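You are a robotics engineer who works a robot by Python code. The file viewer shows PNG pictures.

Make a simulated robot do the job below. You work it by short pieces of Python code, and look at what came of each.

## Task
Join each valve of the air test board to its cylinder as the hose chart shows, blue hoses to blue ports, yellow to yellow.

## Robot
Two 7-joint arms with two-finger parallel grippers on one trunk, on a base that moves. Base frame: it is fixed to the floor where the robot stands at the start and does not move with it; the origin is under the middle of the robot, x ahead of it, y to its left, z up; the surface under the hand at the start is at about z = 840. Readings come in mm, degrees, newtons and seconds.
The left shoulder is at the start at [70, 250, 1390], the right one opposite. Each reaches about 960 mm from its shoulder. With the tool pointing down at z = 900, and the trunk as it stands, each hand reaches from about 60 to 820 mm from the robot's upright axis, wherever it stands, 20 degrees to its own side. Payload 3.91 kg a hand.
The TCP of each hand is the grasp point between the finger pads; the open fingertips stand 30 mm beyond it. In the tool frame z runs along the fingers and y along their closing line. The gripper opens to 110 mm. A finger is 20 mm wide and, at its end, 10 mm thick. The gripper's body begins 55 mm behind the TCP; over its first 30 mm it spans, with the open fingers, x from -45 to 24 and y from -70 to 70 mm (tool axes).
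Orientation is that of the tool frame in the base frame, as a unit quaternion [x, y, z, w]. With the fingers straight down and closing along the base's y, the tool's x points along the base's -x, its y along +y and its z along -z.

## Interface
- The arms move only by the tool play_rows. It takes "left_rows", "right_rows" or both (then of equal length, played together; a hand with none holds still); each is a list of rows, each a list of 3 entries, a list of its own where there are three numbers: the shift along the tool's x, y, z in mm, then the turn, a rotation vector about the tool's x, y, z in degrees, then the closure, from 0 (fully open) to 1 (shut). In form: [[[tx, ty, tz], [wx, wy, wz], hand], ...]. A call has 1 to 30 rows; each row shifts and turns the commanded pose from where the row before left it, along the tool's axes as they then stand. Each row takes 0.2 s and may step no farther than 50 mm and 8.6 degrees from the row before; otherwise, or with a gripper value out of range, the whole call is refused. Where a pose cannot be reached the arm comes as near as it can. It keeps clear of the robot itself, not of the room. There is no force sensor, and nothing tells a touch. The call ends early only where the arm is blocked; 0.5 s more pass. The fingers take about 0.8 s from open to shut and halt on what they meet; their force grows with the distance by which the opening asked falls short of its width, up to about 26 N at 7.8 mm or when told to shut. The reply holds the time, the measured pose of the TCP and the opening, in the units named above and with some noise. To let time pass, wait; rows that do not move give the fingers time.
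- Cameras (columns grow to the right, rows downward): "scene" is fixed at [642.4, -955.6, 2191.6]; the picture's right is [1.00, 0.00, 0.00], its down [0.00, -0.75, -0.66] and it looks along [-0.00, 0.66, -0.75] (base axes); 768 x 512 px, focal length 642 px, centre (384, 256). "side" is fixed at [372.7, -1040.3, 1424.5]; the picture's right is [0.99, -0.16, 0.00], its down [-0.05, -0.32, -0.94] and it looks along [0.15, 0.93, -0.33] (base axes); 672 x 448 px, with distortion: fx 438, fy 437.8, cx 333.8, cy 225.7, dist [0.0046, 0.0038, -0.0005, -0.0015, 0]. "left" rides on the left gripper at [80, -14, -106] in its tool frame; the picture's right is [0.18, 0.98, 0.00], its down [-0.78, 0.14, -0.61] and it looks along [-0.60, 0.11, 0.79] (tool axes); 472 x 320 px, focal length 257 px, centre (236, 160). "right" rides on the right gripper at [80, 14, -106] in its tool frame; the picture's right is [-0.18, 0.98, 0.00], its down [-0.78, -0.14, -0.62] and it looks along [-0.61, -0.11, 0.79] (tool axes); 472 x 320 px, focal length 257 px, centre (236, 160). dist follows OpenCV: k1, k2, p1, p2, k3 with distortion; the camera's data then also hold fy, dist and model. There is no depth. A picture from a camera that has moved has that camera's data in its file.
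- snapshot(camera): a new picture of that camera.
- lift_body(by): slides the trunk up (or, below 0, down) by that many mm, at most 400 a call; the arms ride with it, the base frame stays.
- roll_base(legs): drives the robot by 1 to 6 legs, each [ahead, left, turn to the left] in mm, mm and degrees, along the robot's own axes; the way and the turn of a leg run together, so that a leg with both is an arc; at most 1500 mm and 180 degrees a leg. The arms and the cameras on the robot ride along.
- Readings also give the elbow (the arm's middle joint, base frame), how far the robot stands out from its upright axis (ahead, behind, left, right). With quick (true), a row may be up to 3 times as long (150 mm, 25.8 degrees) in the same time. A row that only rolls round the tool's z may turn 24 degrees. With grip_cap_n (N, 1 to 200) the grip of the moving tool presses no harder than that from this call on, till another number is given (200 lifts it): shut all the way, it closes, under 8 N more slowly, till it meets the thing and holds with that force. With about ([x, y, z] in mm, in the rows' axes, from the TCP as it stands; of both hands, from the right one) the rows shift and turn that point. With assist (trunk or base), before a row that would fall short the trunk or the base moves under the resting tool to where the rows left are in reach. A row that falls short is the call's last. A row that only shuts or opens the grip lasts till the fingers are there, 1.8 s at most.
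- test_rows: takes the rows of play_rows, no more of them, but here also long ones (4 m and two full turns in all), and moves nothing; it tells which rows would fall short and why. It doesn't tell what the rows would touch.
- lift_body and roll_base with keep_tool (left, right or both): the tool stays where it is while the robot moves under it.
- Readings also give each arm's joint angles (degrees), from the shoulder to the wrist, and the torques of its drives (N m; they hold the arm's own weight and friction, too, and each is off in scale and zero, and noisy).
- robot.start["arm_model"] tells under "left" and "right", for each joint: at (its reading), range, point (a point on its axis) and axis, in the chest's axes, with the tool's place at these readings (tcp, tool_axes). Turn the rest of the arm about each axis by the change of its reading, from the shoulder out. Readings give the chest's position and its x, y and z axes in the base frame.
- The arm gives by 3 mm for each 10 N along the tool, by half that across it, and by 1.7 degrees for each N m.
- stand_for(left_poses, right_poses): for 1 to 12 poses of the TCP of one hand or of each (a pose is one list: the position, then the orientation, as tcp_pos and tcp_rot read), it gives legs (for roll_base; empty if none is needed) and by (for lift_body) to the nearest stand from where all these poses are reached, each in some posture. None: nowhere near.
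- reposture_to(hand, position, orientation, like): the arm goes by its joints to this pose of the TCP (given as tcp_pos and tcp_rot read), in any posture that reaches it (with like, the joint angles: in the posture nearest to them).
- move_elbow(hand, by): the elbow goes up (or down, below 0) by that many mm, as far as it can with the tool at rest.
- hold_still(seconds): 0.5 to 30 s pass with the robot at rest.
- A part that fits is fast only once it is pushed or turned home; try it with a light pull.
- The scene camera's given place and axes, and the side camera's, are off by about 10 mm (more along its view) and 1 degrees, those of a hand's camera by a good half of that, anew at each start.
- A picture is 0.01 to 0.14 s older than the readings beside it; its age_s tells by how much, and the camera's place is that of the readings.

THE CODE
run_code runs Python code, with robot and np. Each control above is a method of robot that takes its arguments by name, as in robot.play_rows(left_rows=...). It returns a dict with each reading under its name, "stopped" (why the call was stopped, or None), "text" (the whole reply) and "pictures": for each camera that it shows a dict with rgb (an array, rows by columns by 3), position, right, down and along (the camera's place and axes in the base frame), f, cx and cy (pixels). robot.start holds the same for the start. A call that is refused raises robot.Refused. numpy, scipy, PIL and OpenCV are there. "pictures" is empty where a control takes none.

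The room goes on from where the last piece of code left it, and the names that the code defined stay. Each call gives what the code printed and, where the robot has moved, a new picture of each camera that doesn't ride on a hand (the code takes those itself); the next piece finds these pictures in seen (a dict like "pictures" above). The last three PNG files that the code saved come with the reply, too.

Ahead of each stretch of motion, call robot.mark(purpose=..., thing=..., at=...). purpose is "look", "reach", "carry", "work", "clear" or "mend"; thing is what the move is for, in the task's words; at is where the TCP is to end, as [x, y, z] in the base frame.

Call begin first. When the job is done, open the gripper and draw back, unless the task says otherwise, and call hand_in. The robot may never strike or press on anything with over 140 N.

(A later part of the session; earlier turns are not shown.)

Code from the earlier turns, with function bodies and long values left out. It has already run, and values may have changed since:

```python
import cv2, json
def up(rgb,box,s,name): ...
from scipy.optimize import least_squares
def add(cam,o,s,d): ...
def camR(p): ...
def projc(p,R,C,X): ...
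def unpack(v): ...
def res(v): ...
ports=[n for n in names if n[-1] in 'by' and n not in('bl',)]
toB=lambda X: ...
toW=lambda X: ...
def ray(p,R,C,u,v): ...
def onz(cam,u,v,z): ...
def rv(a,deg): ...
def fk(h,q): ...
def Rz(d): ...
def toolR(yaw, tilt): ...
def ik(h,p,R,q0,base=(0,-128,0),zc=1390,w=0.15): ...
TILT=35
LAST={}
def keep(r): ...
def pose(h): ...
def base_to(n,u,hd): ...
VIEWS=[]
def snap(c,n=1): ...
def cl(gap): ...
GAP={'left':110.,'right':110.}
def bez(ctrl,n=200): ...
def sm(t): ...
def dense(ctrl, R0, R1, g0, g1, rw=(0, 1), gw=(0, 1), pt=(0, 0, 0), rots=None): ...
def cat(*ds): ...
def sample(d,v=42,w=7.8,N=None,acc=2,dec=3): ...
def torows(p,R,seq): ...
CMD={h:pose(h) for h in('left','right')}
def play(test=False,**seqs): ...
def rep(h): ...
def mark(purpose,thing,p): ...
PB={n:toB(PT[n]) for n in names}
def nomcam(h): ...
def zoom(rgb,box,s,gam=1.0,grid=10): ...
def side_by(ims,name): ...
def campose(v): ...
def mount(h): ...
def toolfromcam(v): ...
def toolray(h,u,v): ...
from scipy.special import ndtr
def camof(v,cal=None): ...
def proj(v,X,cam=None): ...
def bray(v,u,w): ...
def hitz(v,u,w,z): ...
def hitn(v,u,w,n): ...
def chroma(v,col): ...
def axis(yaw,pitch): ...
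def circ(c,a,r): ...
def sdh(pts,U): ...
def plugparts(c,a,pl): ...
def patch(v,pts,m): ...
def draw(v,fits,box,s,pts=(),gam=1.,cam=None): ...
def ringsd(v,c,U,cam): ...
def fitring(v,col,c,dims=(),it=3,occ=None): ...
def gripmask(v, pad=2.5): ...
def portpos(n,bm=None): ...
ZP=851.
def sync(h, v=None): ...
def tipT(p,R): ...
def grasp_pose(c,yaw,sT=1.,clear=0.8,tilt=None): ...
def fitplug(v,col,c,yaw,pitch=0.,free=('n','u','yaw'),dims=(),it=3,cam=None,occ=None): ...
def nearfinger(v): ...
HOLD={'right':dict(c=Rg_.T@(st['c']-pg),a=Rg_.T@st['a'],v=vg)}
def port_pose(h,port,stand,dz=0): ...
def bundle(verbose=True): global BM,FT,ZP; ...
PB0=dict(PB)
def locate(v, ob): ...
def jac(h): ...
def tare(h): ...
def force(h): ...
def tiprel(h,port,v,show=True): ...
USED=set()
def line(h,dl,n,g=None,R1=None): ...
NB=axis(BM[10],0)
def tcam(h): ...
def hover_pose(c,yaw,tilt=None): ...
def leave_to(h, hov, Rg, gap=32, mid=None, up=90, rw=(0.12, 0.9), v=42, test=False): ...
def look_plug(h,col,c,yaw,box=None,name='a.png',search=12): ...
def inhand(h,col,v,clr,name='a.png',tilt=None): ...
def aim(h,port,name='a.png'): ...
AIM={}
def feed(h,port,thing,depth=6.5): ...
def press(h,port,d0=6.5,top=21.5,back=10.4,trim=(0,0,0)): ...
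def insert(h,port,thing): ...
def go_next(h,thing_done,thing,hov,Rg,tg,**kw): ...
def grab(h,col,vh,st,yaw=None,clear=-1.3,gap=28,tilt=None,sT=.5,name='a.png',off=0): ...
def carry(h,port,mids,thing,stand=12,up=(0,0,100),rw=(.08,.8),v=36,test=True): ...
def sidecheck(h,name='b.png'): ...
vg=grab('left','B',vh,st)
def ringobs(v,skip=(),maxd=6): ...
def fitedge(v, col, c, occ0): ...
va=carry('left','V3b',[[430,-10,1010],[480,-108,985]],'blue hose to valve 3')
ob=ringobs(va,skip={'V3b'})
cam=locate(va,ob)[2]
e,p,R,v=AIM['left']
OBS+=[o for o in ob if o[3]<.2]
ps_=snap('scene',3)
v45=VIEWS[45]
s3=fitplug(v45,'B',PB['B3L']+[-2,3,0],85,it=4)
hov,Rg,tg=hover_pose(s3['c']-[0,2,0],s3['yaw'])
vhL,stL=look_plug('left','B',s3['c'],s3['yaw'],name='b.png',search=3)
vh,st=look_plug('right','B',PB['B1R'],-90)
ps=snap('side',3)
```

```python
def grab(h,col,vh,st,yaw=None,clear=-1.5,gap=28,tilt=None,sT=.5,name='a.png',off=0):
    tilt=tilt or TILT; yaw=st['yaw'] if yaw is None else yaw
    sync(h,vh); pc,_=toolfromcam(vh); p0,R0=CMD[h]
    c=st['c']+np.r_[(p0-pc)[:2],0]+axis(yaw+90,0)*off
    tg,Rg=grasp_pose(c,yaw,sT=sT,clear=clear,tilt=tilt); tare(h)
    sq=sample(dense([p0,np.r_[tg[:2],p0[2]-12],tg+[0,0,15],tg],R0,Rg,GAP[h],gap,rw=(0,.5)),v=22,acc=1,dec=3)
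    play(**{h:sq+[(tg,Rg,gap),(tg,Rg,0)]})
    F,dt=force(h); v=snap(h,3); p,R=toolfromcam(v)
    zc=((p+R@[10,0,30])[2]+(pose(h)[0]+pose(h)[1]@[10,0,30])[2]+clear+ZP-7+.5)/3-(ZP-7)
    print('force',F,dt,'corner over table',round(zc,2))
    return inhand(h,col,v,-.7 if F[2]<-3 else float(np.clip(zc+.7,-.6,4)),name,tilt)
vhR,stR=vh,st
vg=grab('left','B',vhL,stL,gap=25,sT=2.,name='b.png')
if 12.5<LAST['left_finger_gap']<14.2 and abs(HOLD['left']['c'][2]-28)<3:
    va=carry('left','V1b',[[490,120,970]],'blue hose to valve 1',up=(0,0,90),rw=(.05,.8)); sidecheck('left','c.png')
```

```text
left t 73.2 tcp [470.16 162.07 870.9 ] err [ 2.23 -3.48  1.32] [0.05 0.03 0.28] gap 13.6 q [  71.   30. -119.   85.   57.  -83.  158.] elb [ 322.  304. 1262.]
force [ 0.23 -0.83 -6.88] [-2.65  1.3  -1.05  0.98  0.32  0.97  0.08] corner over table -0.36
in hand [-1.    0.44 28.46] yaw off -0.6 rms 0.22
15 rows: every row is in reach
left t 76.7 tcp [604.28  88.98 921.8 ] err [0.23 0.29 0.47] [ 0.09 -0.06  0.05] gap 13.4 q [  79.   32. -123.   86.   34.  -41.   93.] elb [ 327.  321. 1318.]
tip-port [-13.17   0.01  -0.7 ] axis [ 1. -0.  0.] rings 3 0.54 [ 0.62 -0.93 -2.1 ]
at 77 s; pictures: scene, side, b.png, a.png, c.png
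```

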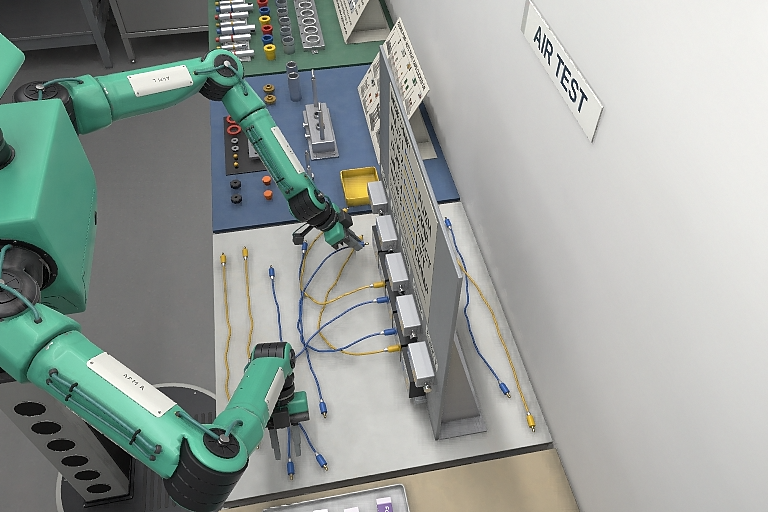

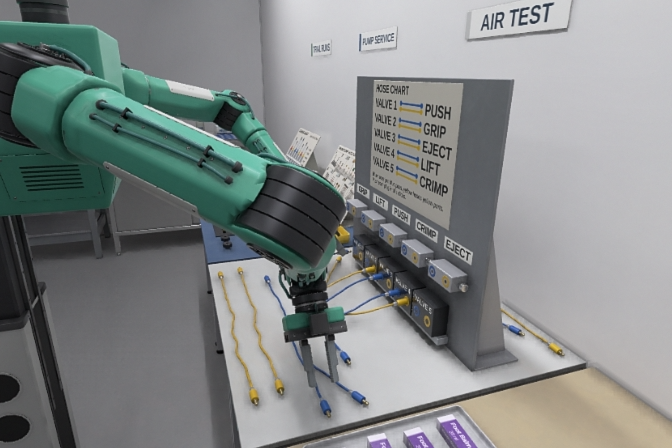

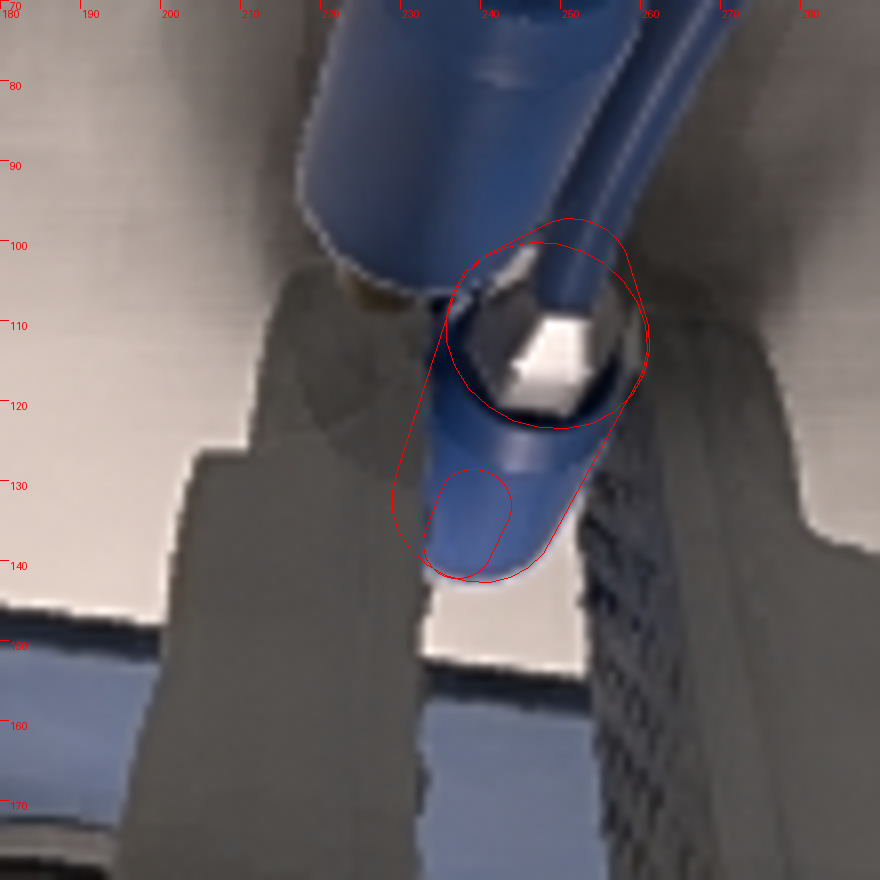

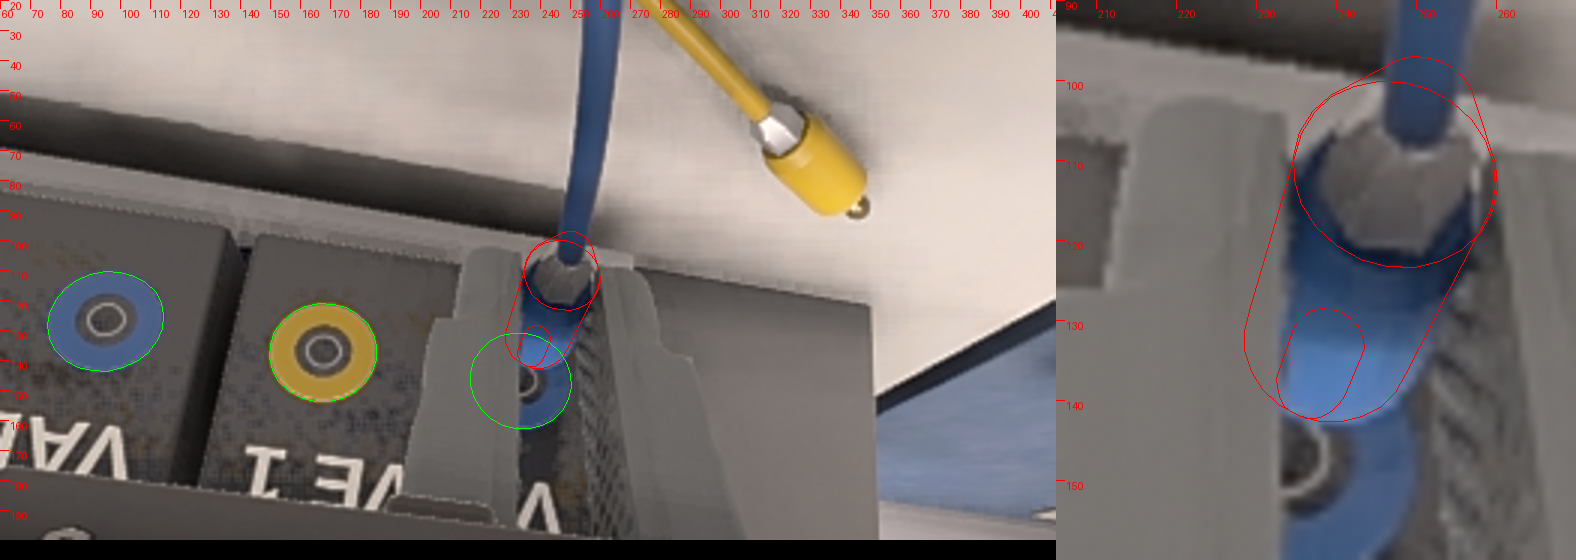

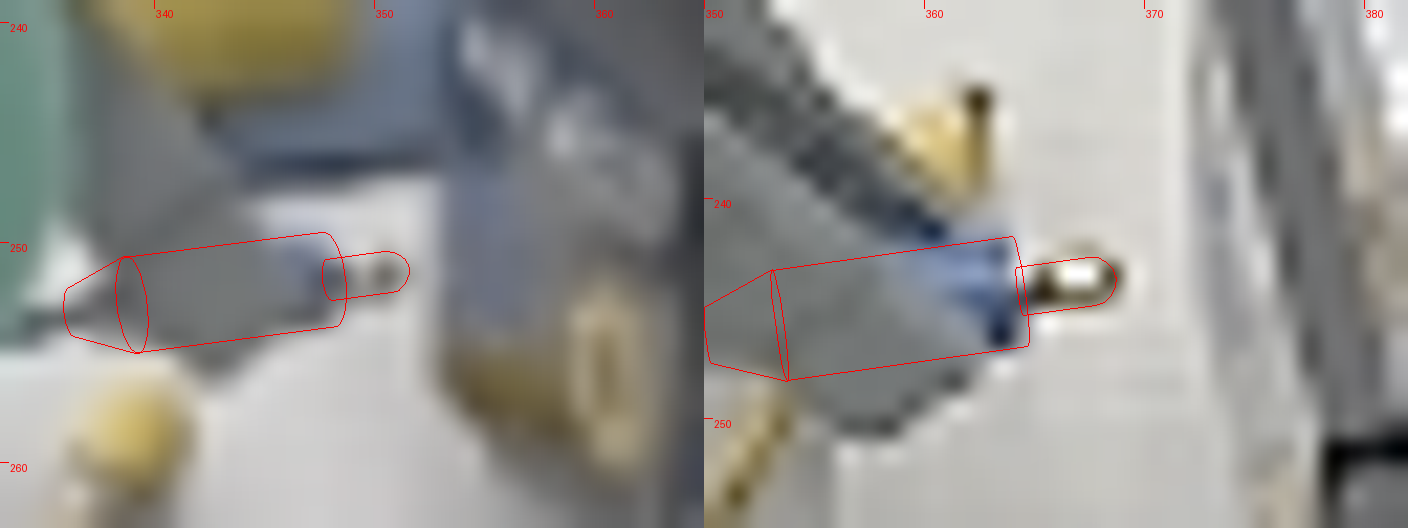

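```python
def insert(h,port,thing,back=9.6):
    e,F=feed(h,port,thing)
    if e[0]<2.0 or abs(e[1])>2.2 or abs(e[2])>2.2: print('NOT IN'); return False
    e,F=press(h,port,back=back)
    ok=e[0]>10.7
    print('HOME' if ok else 'CHECK')
    if ok: USED.add(port)
    return ok
OBS+=[o for o in ringobs(va,skip={'V1b'}) if o[3]<.2]
sY4=fitplug(va,'Y',hitz(va,333,77,ZP),60,it=4); print('Y4L',sY4['c'],sY4['yaw'])
insert('left','V1b','blue hose into valve 1')
ps_=snap('scene',3); zoom(ps_['rgb'],(210,190,420,490),4).save('b.png')
```

```text
Y4L [629.38 147.27 847.62] 52.633797408164185
left t 78.3 tcp [623.96  87.62 923.4 ] err [ 1.41 -0.97  2.07] [0.07 0.05 0.16] gap 13.5 q [  80.   31. -123.   82.   37.  -40.   90.] elb [ 334.  314. 1315.]
tip-port [ 5.41 -0.57  1.06] axis [ 1. -0. -0.] rings 2 0.18 [ 0.45 -1.12 -0.9 ]
force [ 4.96 -1.52 -0.64]
left t 79.9 tcp [629.89  87.73 921.9 ] err [ 4.24 -0.84  0.57] [0.25 0.03 0.34] gap 13.4 q [  80.   30. -124.   81.   37.  -40.   90.] elb [ 333.  309. 1316.]
tip-port [12.5  -0.35  0.12] axis [1. 0. 0.] rings 2 0.19 [ 0.65 -1.82 -1.28]
force [-2.28 -5.05 -0.03]
HOME
at 80 s; pictures: scene, side, c.png, b.png
```

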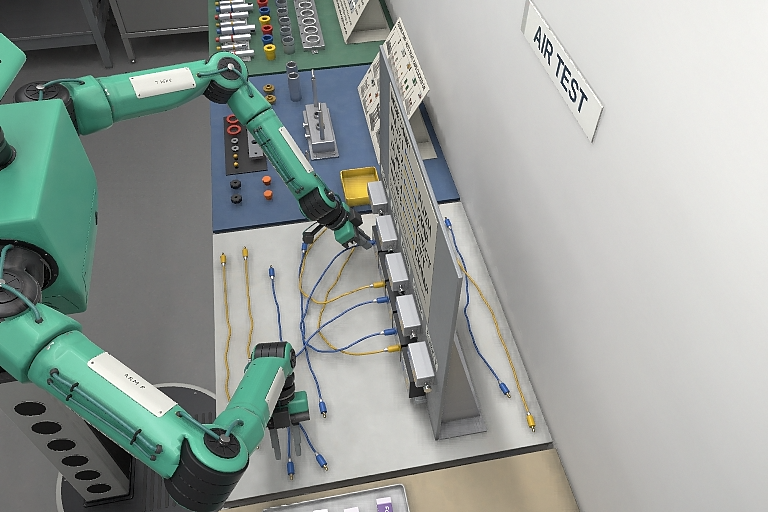

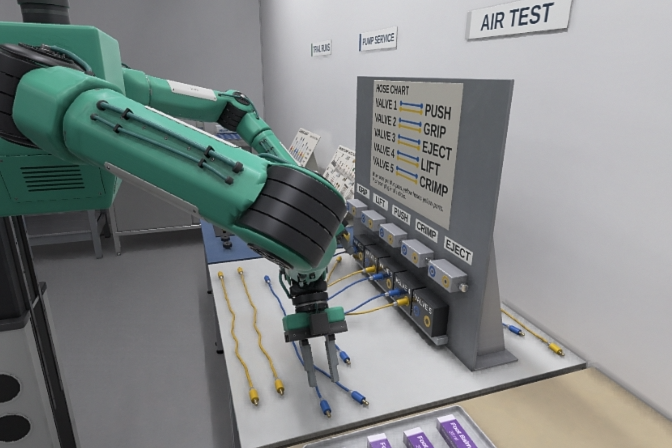

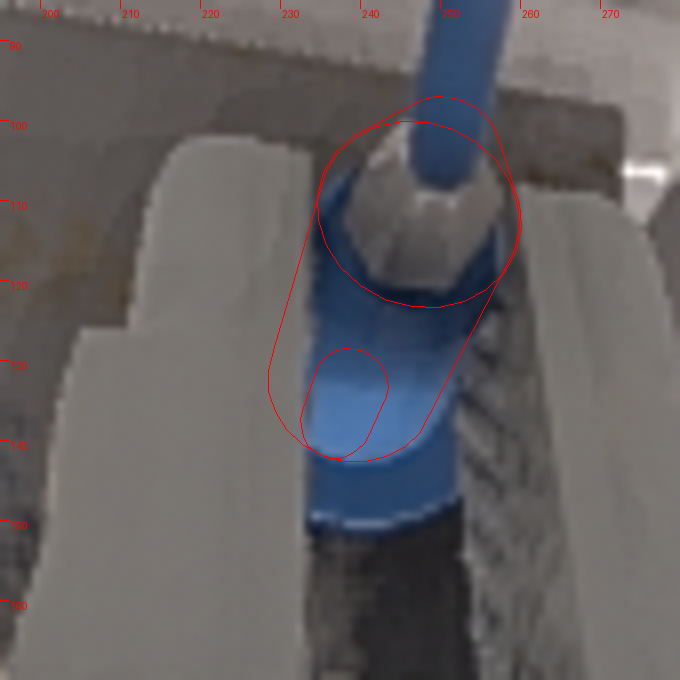

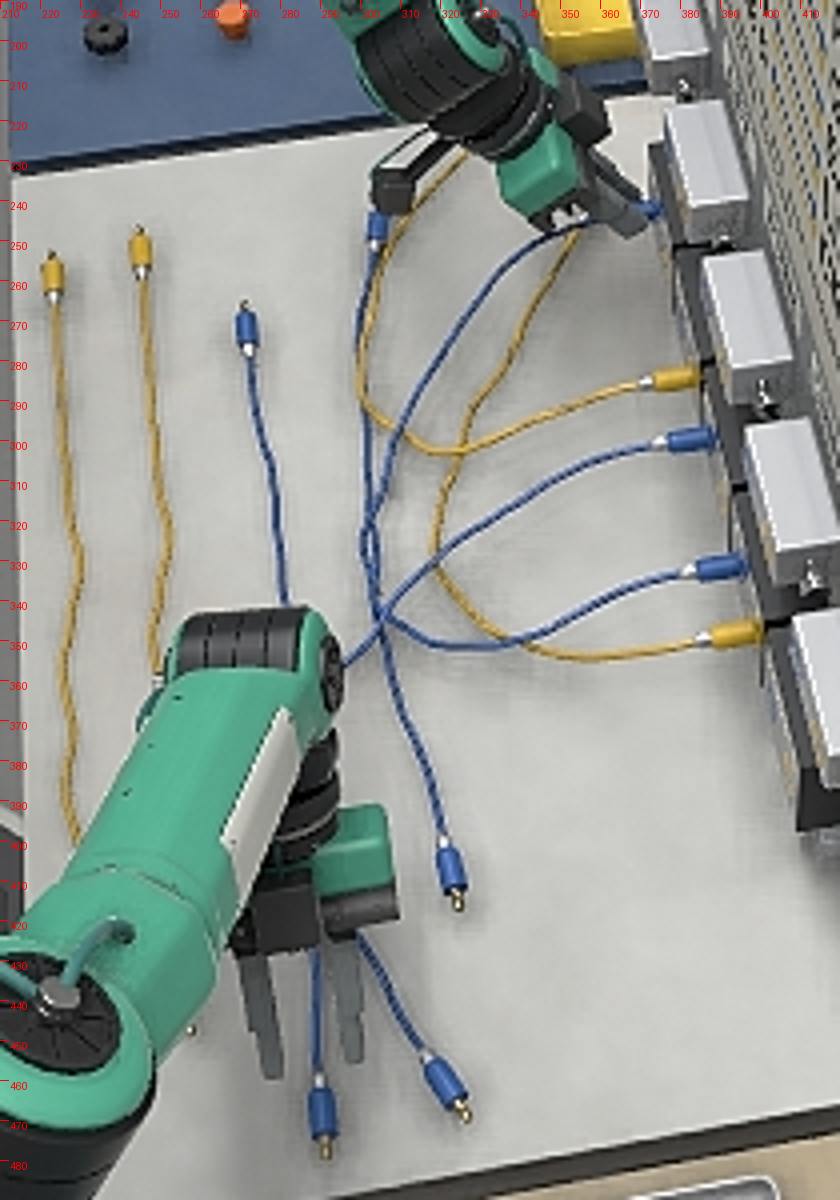

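```python
Rw=toolR(65,35); pw=np.array([335,235,1030.])-30*Rw[:,2]; p0,R0=CMD['left']
sq=sample(dense([p0,p0-R0[:,2]*90,pw+[60,-30,0],pw],R0,Rw,28,32,rw=(.15,1)))
play(test=True,left=sq)
mark('clear','blue hose at valve 1',pw); play(left=[(p0,R0,28)]); play(left=sq)
vh,st=look_plug('right','B',PB['B1R'],-90)
mark('reach','blue hose for valve 2',grasp_pose(st['c'],st['yaw'])[0])
vg=grab('right','B',vh,st,name='b.png')
```

```text
13 rows: every row is in reach
left t 80.6 tcp [626.31  84.95 921.8 ] err [ 0.66 -3.63  0.47] [-0.23 -0.03 -0.05] gap 28.3 q [  80.   30. -124.   81.   37.  -39.   90.] elb [ 332.  308. 1314.]
left t 83.8 tcp [ 331.69  219.59 1055.7 ] err [3.96 0.19 1.13] [-0.32  0.05 -0.04] gap 31.8 q [  84.   59. -118.  134.   43.  -98.  148.] elb [ 203.  457. 1356.]
plug [ 373.45 -477.59  847.62] -90.6 0.1
right t 85.4 tcp [ 375.91 -463.79  871.2 ] err [ 2.25 -3.85  1.62] [ 0.03 -0.35 -0.09] gap 13.5 q [  66.   42. -116.  100. -130.   88.  -13.] elb [ 272. -634. 1255.]
force [ 0.24 -0.45 -0.31] [-0.1   0.46 -0.88  0.87 -0.08  0.03  0.06] corner over table -0.37
in hand [ 2.26 -0.8  27.43] yaw off 0.1 rms 0.16
at 85 s; pictures: scene, side, a.png, b.png
```

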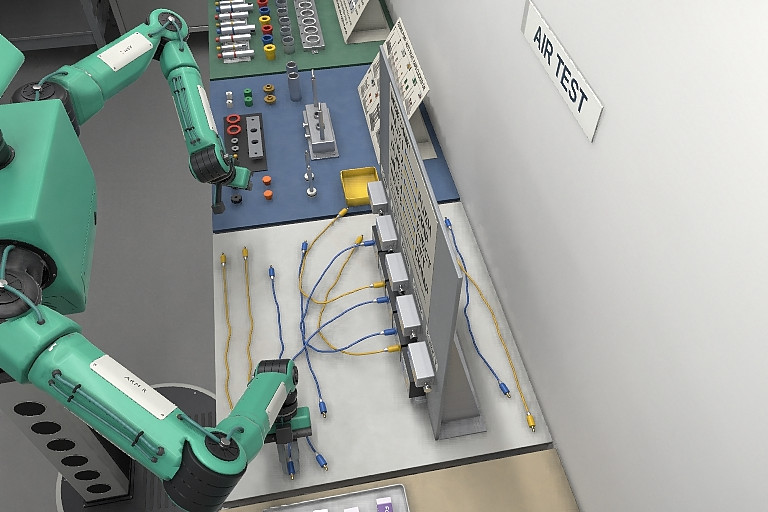

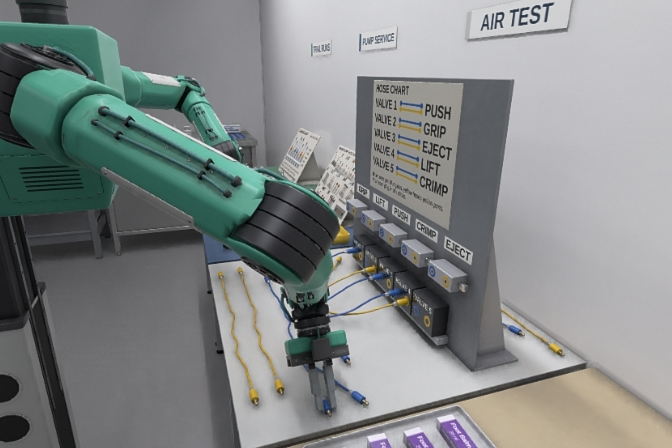

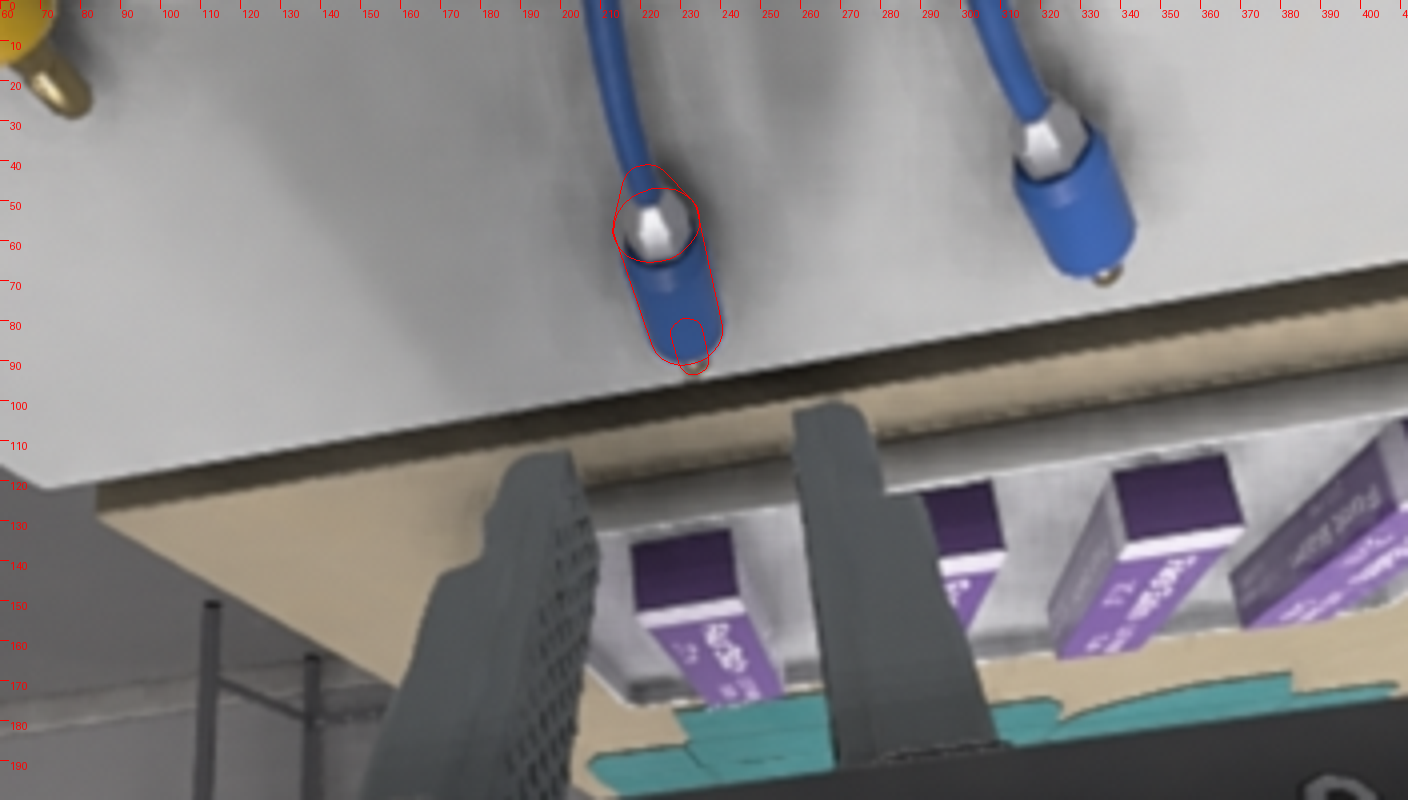

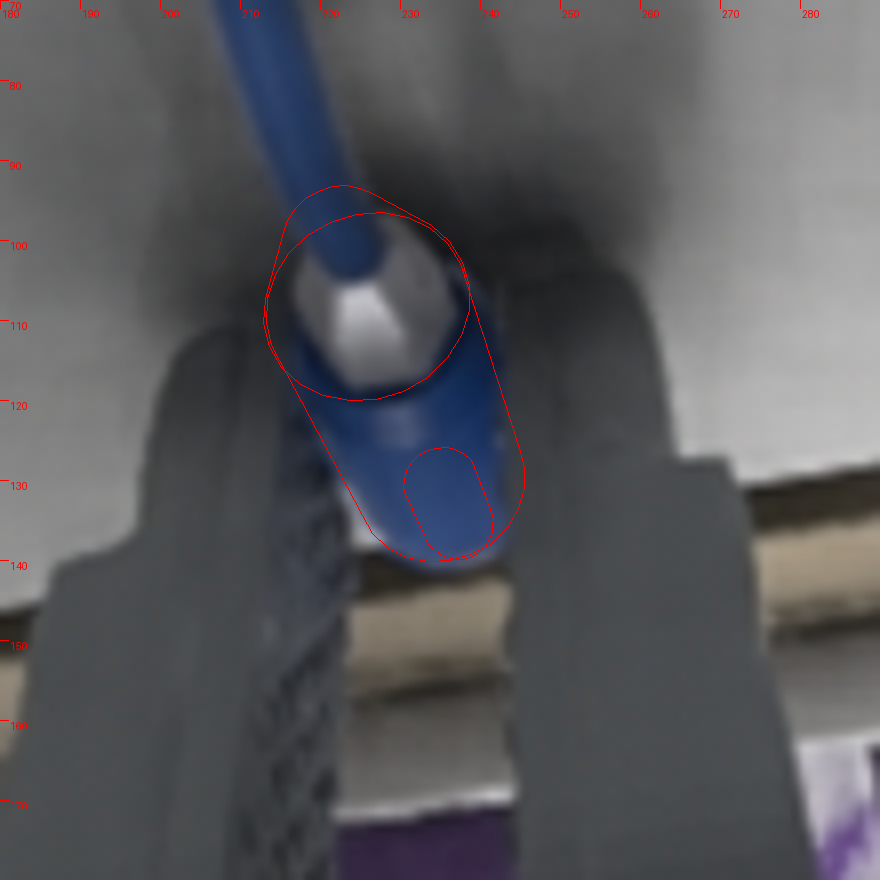

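```python
va=carry('right','V2b',[[350,-330,1010],[440,-90,1030],[500,-10,985]],'blue hose to valve 2',up=(-45,10,80),rw=(.1,.8)); sidecheck('right','b.png')
```

```text
21 rows: every row is in reach
right t 90.6 tcp [609.35 -12.5  925.7 ] err [ 2.54 -3.05  3.33] [-0.06 -0.13  0.13] gap 13.5 q [  74.   -8. -119.   57. -132.   54.  -87.] elb [ 364. -306. 1271.]
tip-port [-11.54  -1.49   1.37] axis [ 1. -0.  0.] rings 4 1.09 [ 0.03 -0.72 -1.35]
at 91 s; pictures: scene, side, a.png, b.png
```

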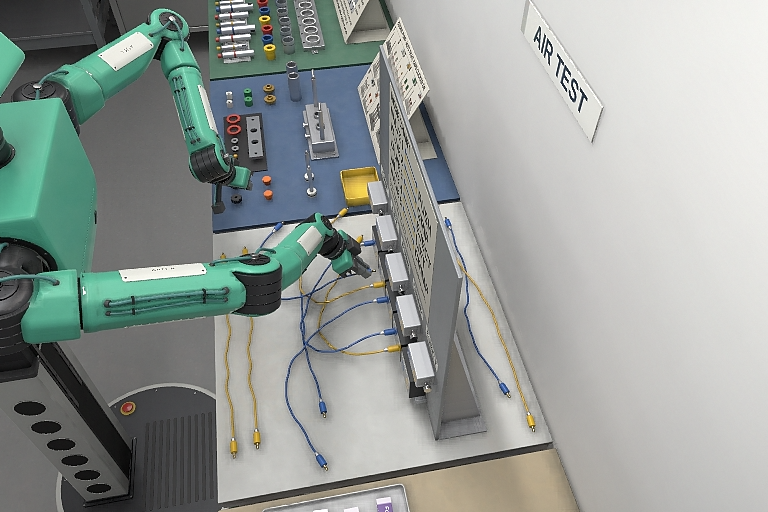

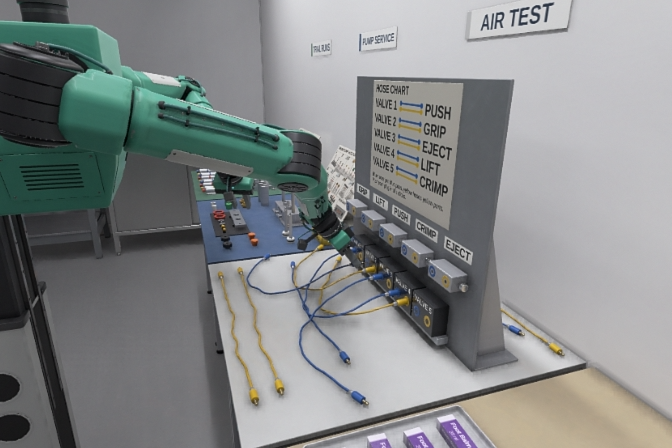

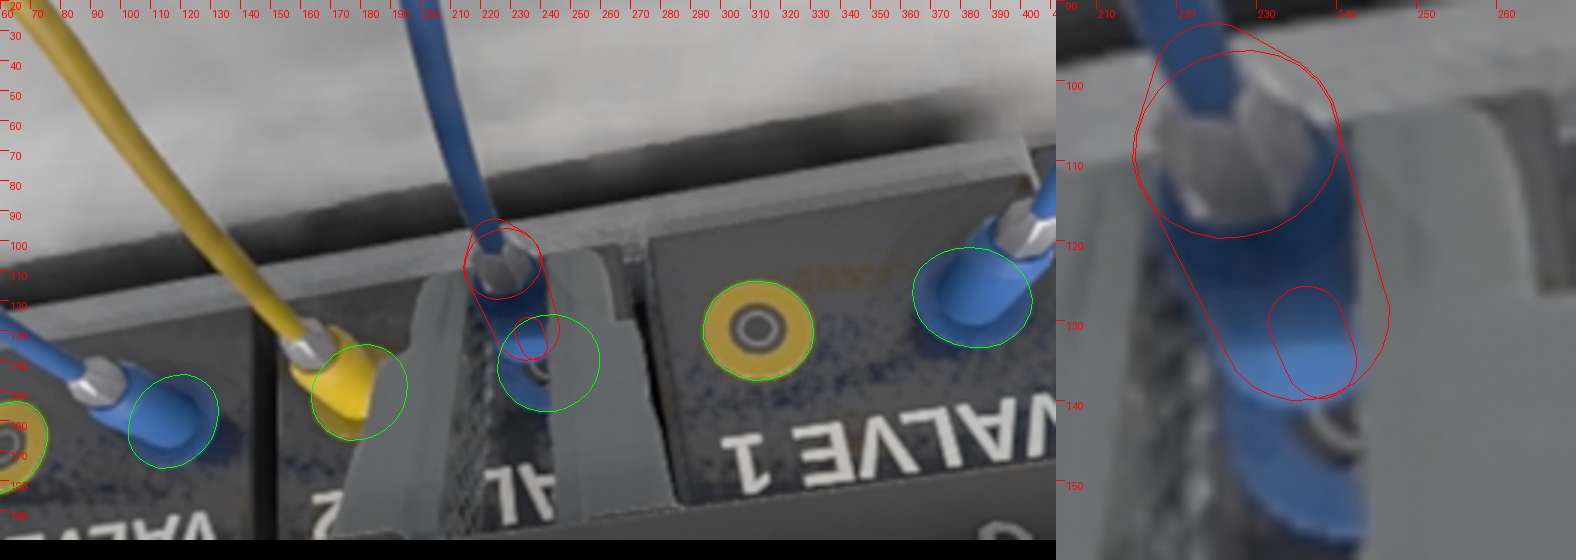

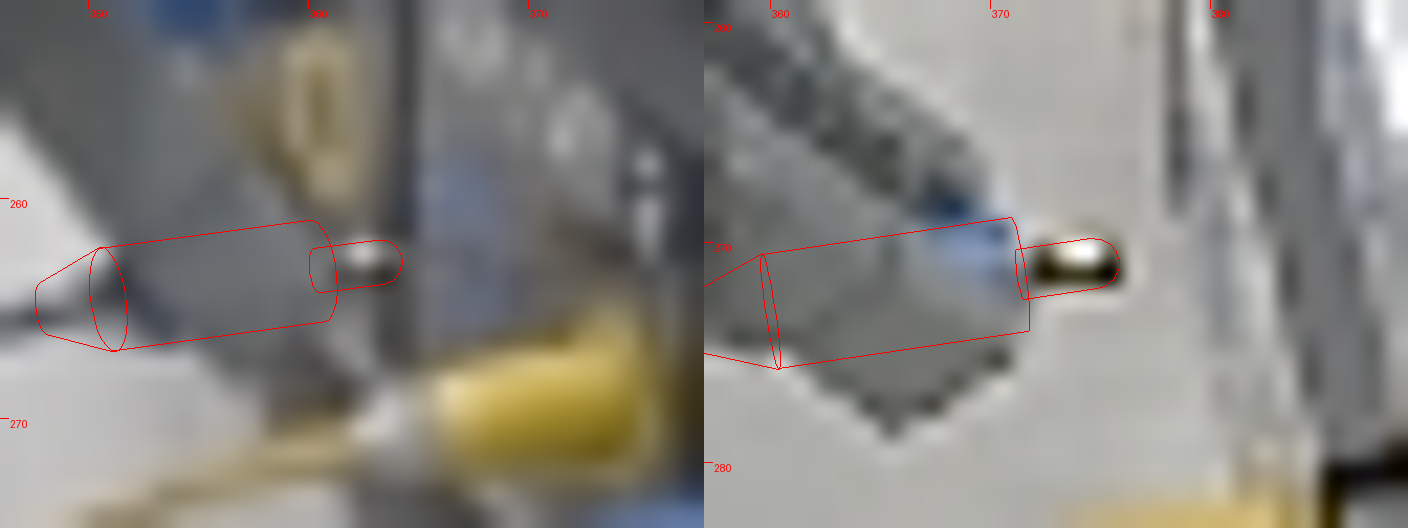

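```python
insert('right','V2b','blue hose into valve 2')
ps_=snap('scene',3); zoom(ps_['rgb'],(210,190,420,490),4).save('b.png'); 
pl=snap('left',3); zoom(pl['rgb'],(0,0,472,220),3).save('a.png')
```

```text
right t 92.0 tcp [624.63 -11.3  922.8 ] err [-0.68 -1.75  0.43] [-0.01  0.01  0.02] gap 13.4 q [  73.  -10. -118.   52. -130.   52.  -90.] elb [ 361. -297. 1269.]
tip-port [ 3.8  -0.06  1.01] axis [ 1. -0. -0.] rings 4 1.07 [ 0.97 -1.13 -1.14]
force [ 4.1   1.93 -0.54]
right t 93.5 tcp [633.8  -10.68 922.6 ] err [ 5.39 -1.12  0.23] [ 0.07 -0.36  0.05] gap 13.5 q [  73.  -10. -118.   50. -130.   51.  -91.] elb [ 359. -293. 1267.]
tip-port [12.32  0.31  0.34] axis [ 1. -0.  0.] rings 5 1.08 [-1.61 -0.28 -1.23]
force [-5.81 -0.88  3.93]
HOME
at 94 s; pictures: scene, side, c.png, b.png, a.png
```

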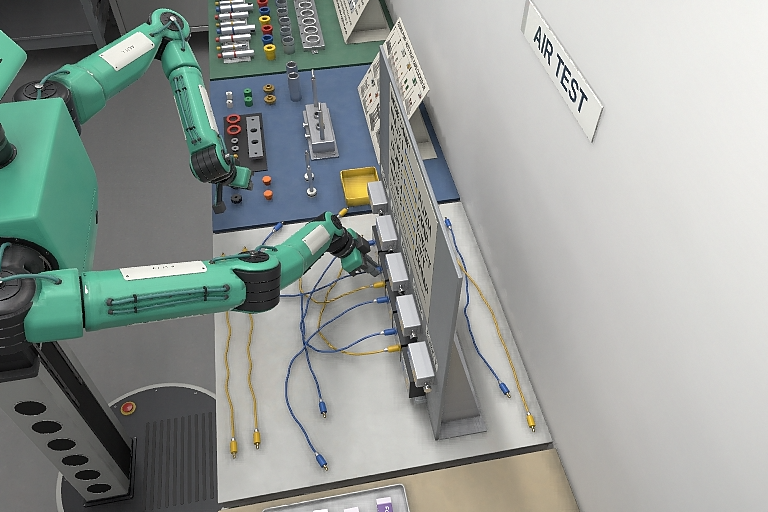

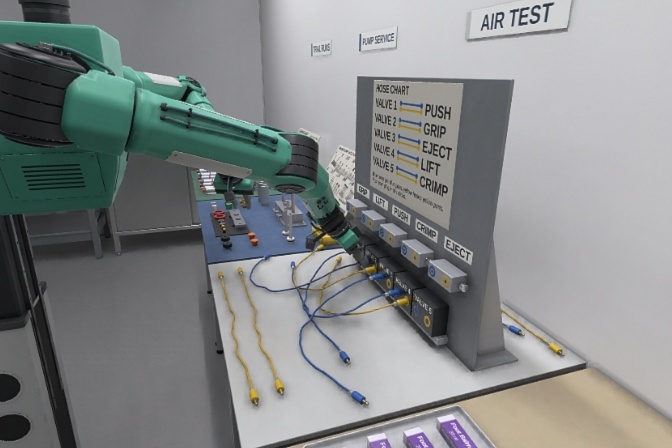

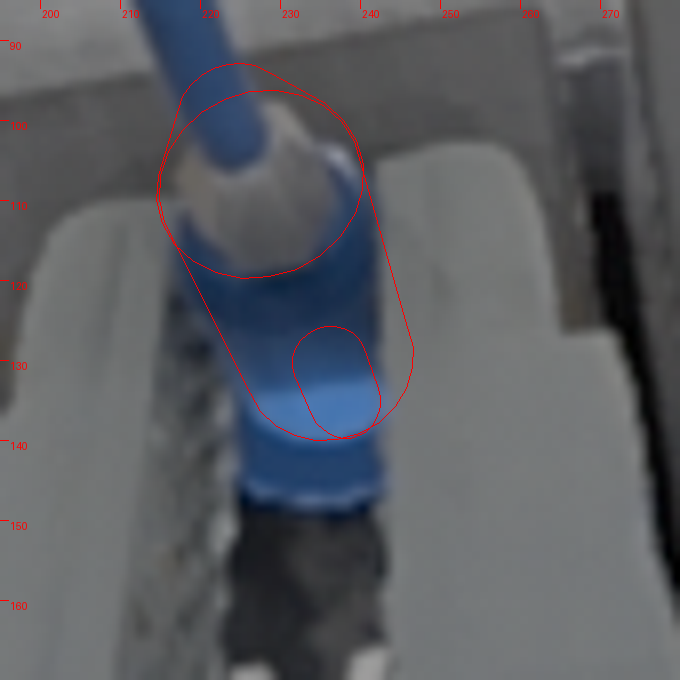

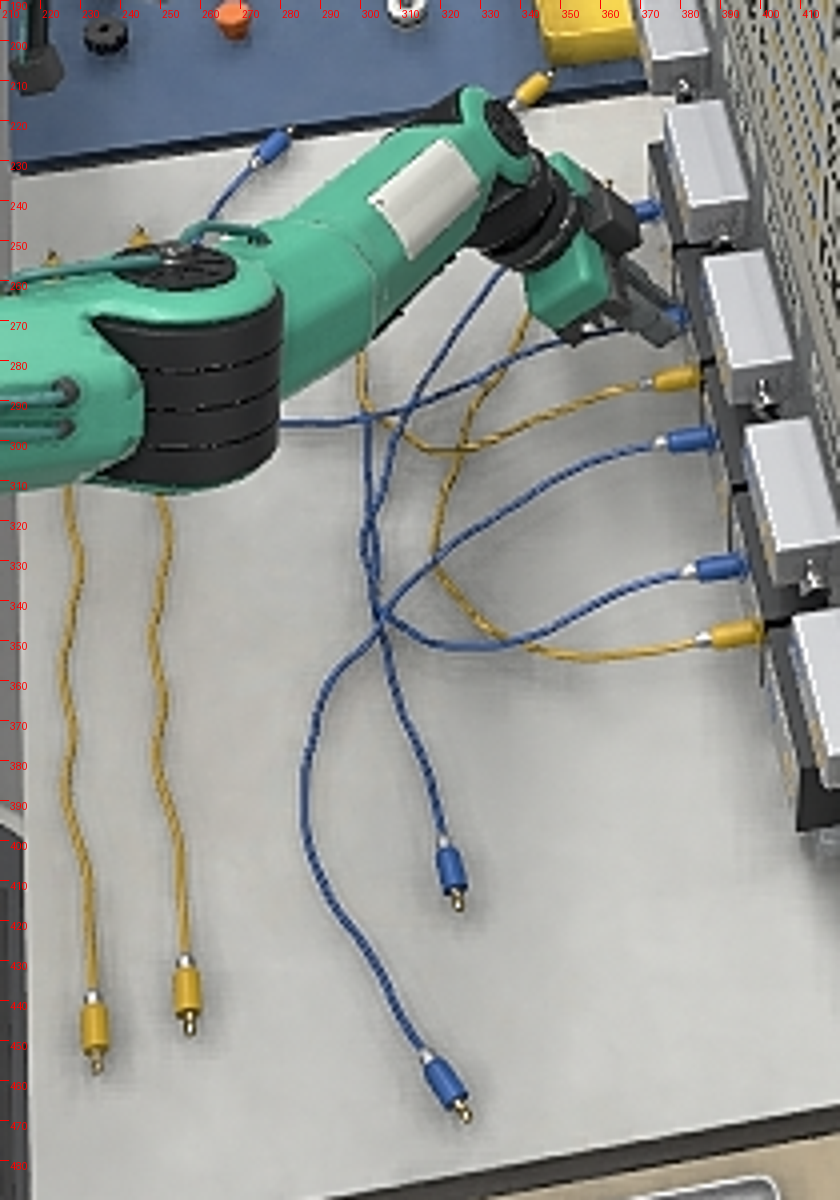

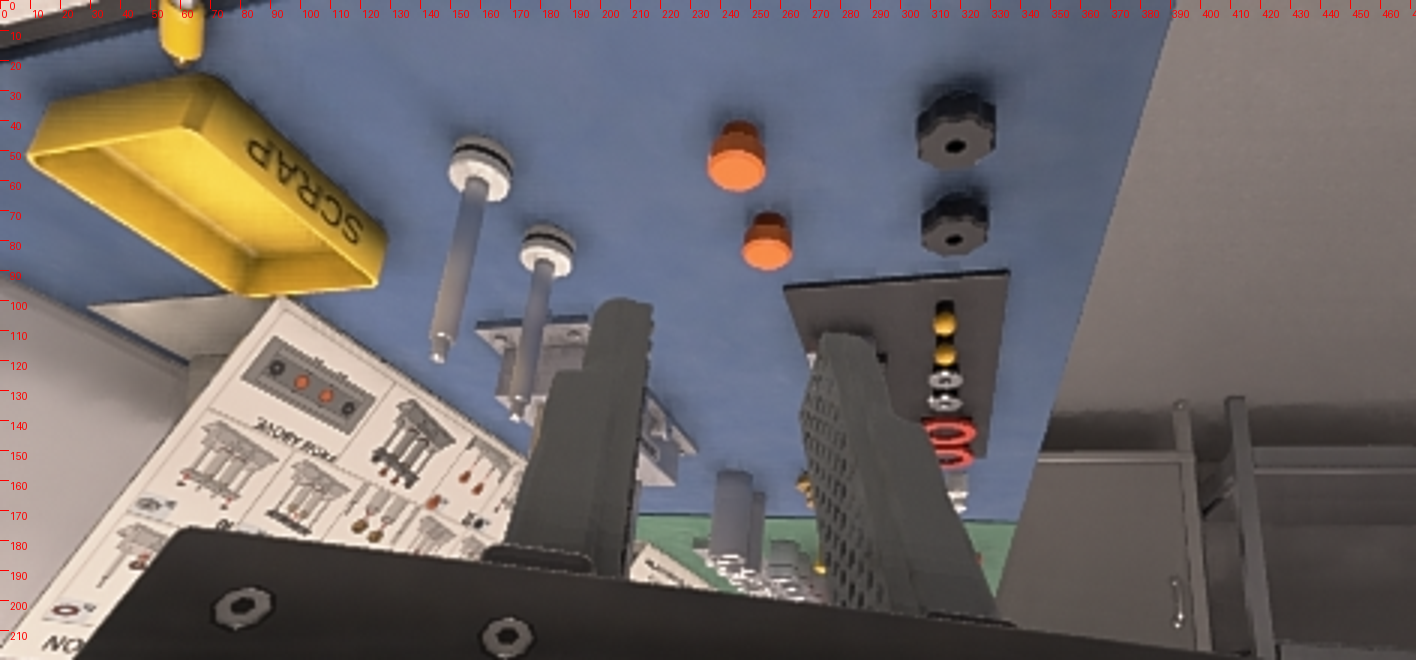

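```python
PB.update(PB0)
Rw=toolR(-75,10); pw=np.array([350,-470,1190.]); p0,R0=CMD['right']
sqR=sample(dense([p0,p0-R0[:,2]*90,np.array([480,-250,1100.]),pw],R0,Rw,28,40,rw=(.1,1)))
hov,Rg,tg=hover_pose(PB['Y2L']+[0,1,0],92); pl0,Rl0=CMD['left']
sqL=sample(dense([pl0,hov+[0,20,90],hov],Rl0,Rg,32,32,rw=(0,.9))); sqL=[(pl0,Rl0,32)]*(len(sqR)-len(sqL))+sqL
t=play(test=True,left=sqL,right=sqR)
if 'every row' in t['text']:
    mark('clear','blue hose at valve 2',pw); play(right=[(p0,R0,28)])
    mark('reach','yellow hose for valve 1',tg); play(left=sqL,right=sqR)
    vh,st=look_plug('left','Y',PB['Y2L'],92)
    ps_=snap('scene',3); zoom(ps_['rgb'],(210,190,420,490),4).save('b.png')
```

```text
17 rows: every row is in reach
right t 94.4 tcp [628.93 -10.07 924.2 ] err [ 0.52 -0.51  1.83] [-0.08 -0.35  0.13] gap 28.5 q [  73.  -10. -118.   51. -130.   52.  -91.] elb [ 359. -295. 1268.]
left t 98.3 tcp [313.38 136.65 917.8 ] err [ 2.13 -1.55  0.92] [0.12 0.09 0.01] gap 31.8 q [  55.   41. -102.  112.   46. -106.  173.] elb [ 246.  366. 1206.]
right t 98.3 tcp [ 352.12 -473.97 1191.9 ] err [ 2.12 -3.97  1.9 ] [ 0.11 -0.42  0.41] gap 40.5 q [ 102.   71. -105.  131.  -97.   91.  -45.] elb [ 135. -752. 1415.]
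plug [310.71 160.95 847.62] 89.7 0.09
at 98 s; pictures: scene, side, a.png, b.png
```

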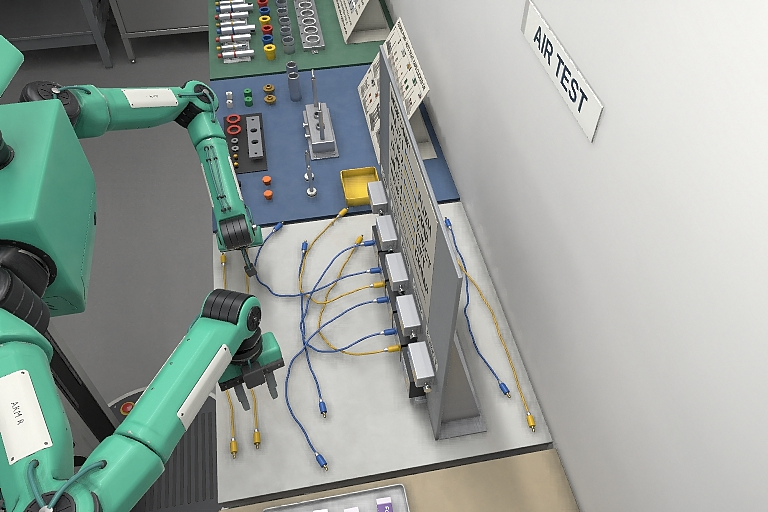

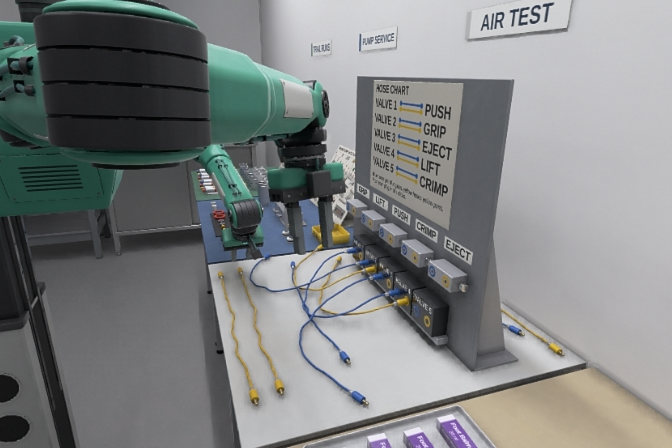

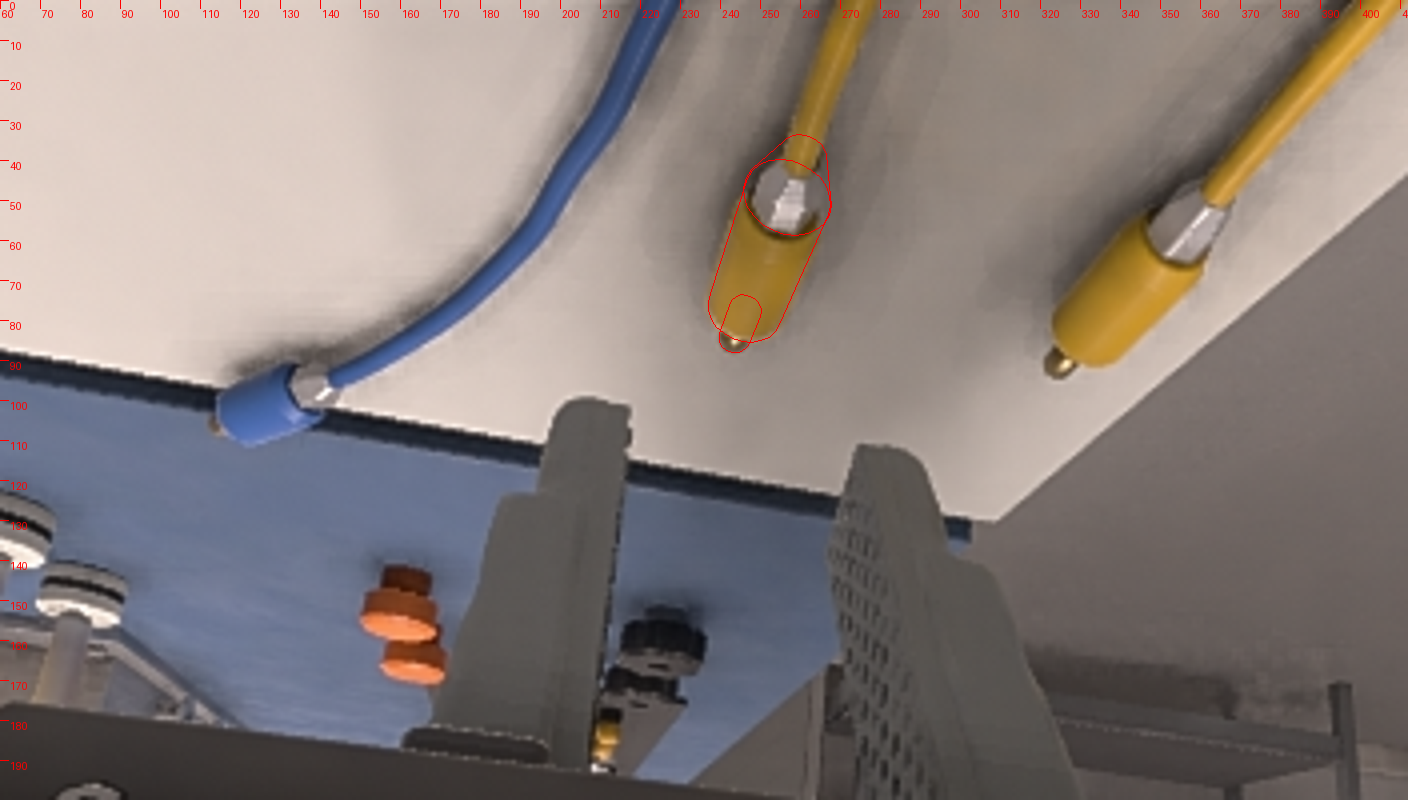

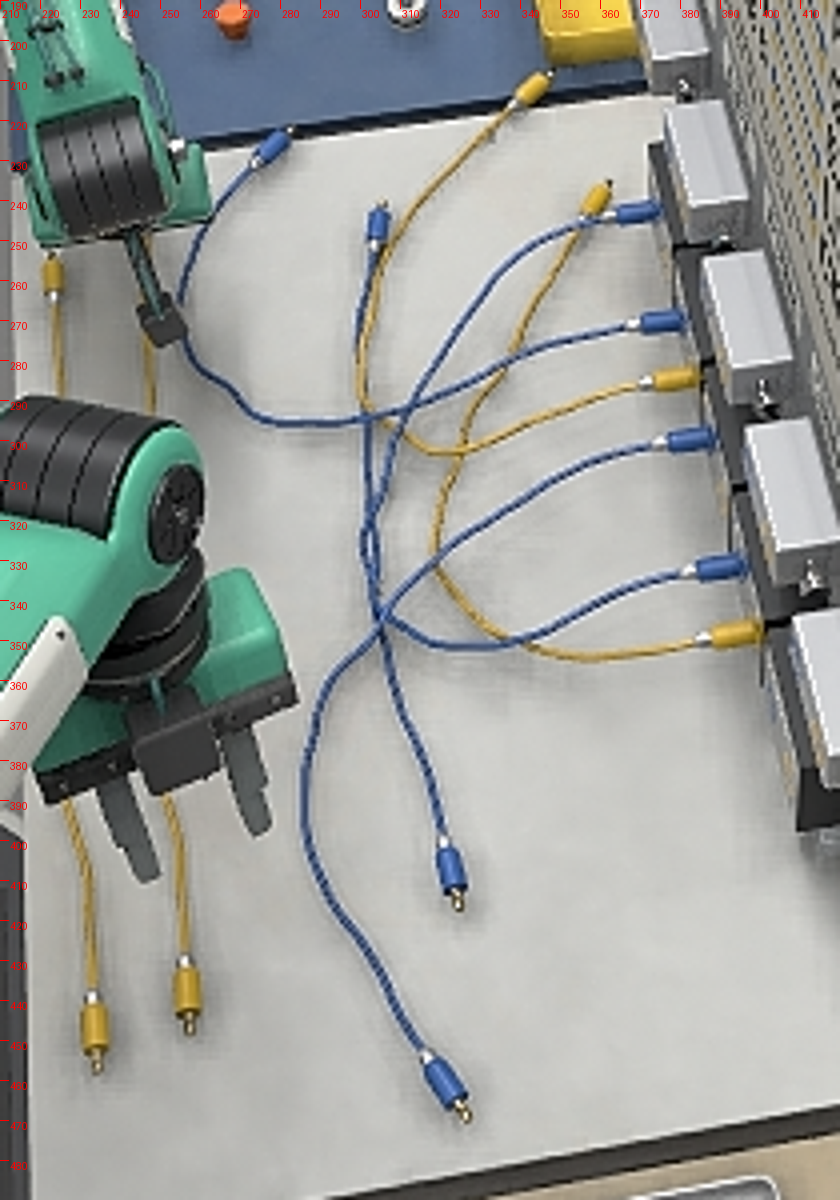

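```python
def held_ok(h): return 12.5<LAST[h+'_finger_gap']<14.3 and abs(HOLD[h]['c'][2]-29)<3.2
vg=grab('left','Y',vh,st,yaw=86,name='b.png',sT=0)
if held_ok('left'):
    va=carry('left','V1y',[[400,90,1010],[500,40,985]],'yellow hose to valve 1',up=(0,0,110),rw=(.05,.75)); sidecheck('left','c.png')
```

```text
left t 100.0 tcp [308.42 144.39 870.9 ] err [-0.71  0.96  1.32] [-0.14 -0.03 -0.27] gap 13.8 q [  52.   40. -105.  108.   39. -100.  169.] elb [ 232.  363. 1189.]
force [ 0.64  1.67 -3.17] [-2.06  1.57 -0.63 -0.52 -0.1   0.11  0.09] corner over table -0.51
in hand [-0.9   0.31 28.35] yaw off 0.2 rms 0.15
17 rows: every row is in reach
left t 104.6 tcp [602.02  42.8  921.8 ] err [-2.01  2.16  0.43] [-0.14 -0.04  0.1 ] gap 13.9 q [  76.   29. -118.   85.   34.  -46.   91.] elb [ 332.  299. 1296.]
tip-port [-12.93   1.13  -0.9 ] axis [ 1. -0.  0.] rings 2 0.39 [ 0.17 -1.62 -0.79]
at 105 s; pictures: scene, side, b.png, a.png, c.png
```

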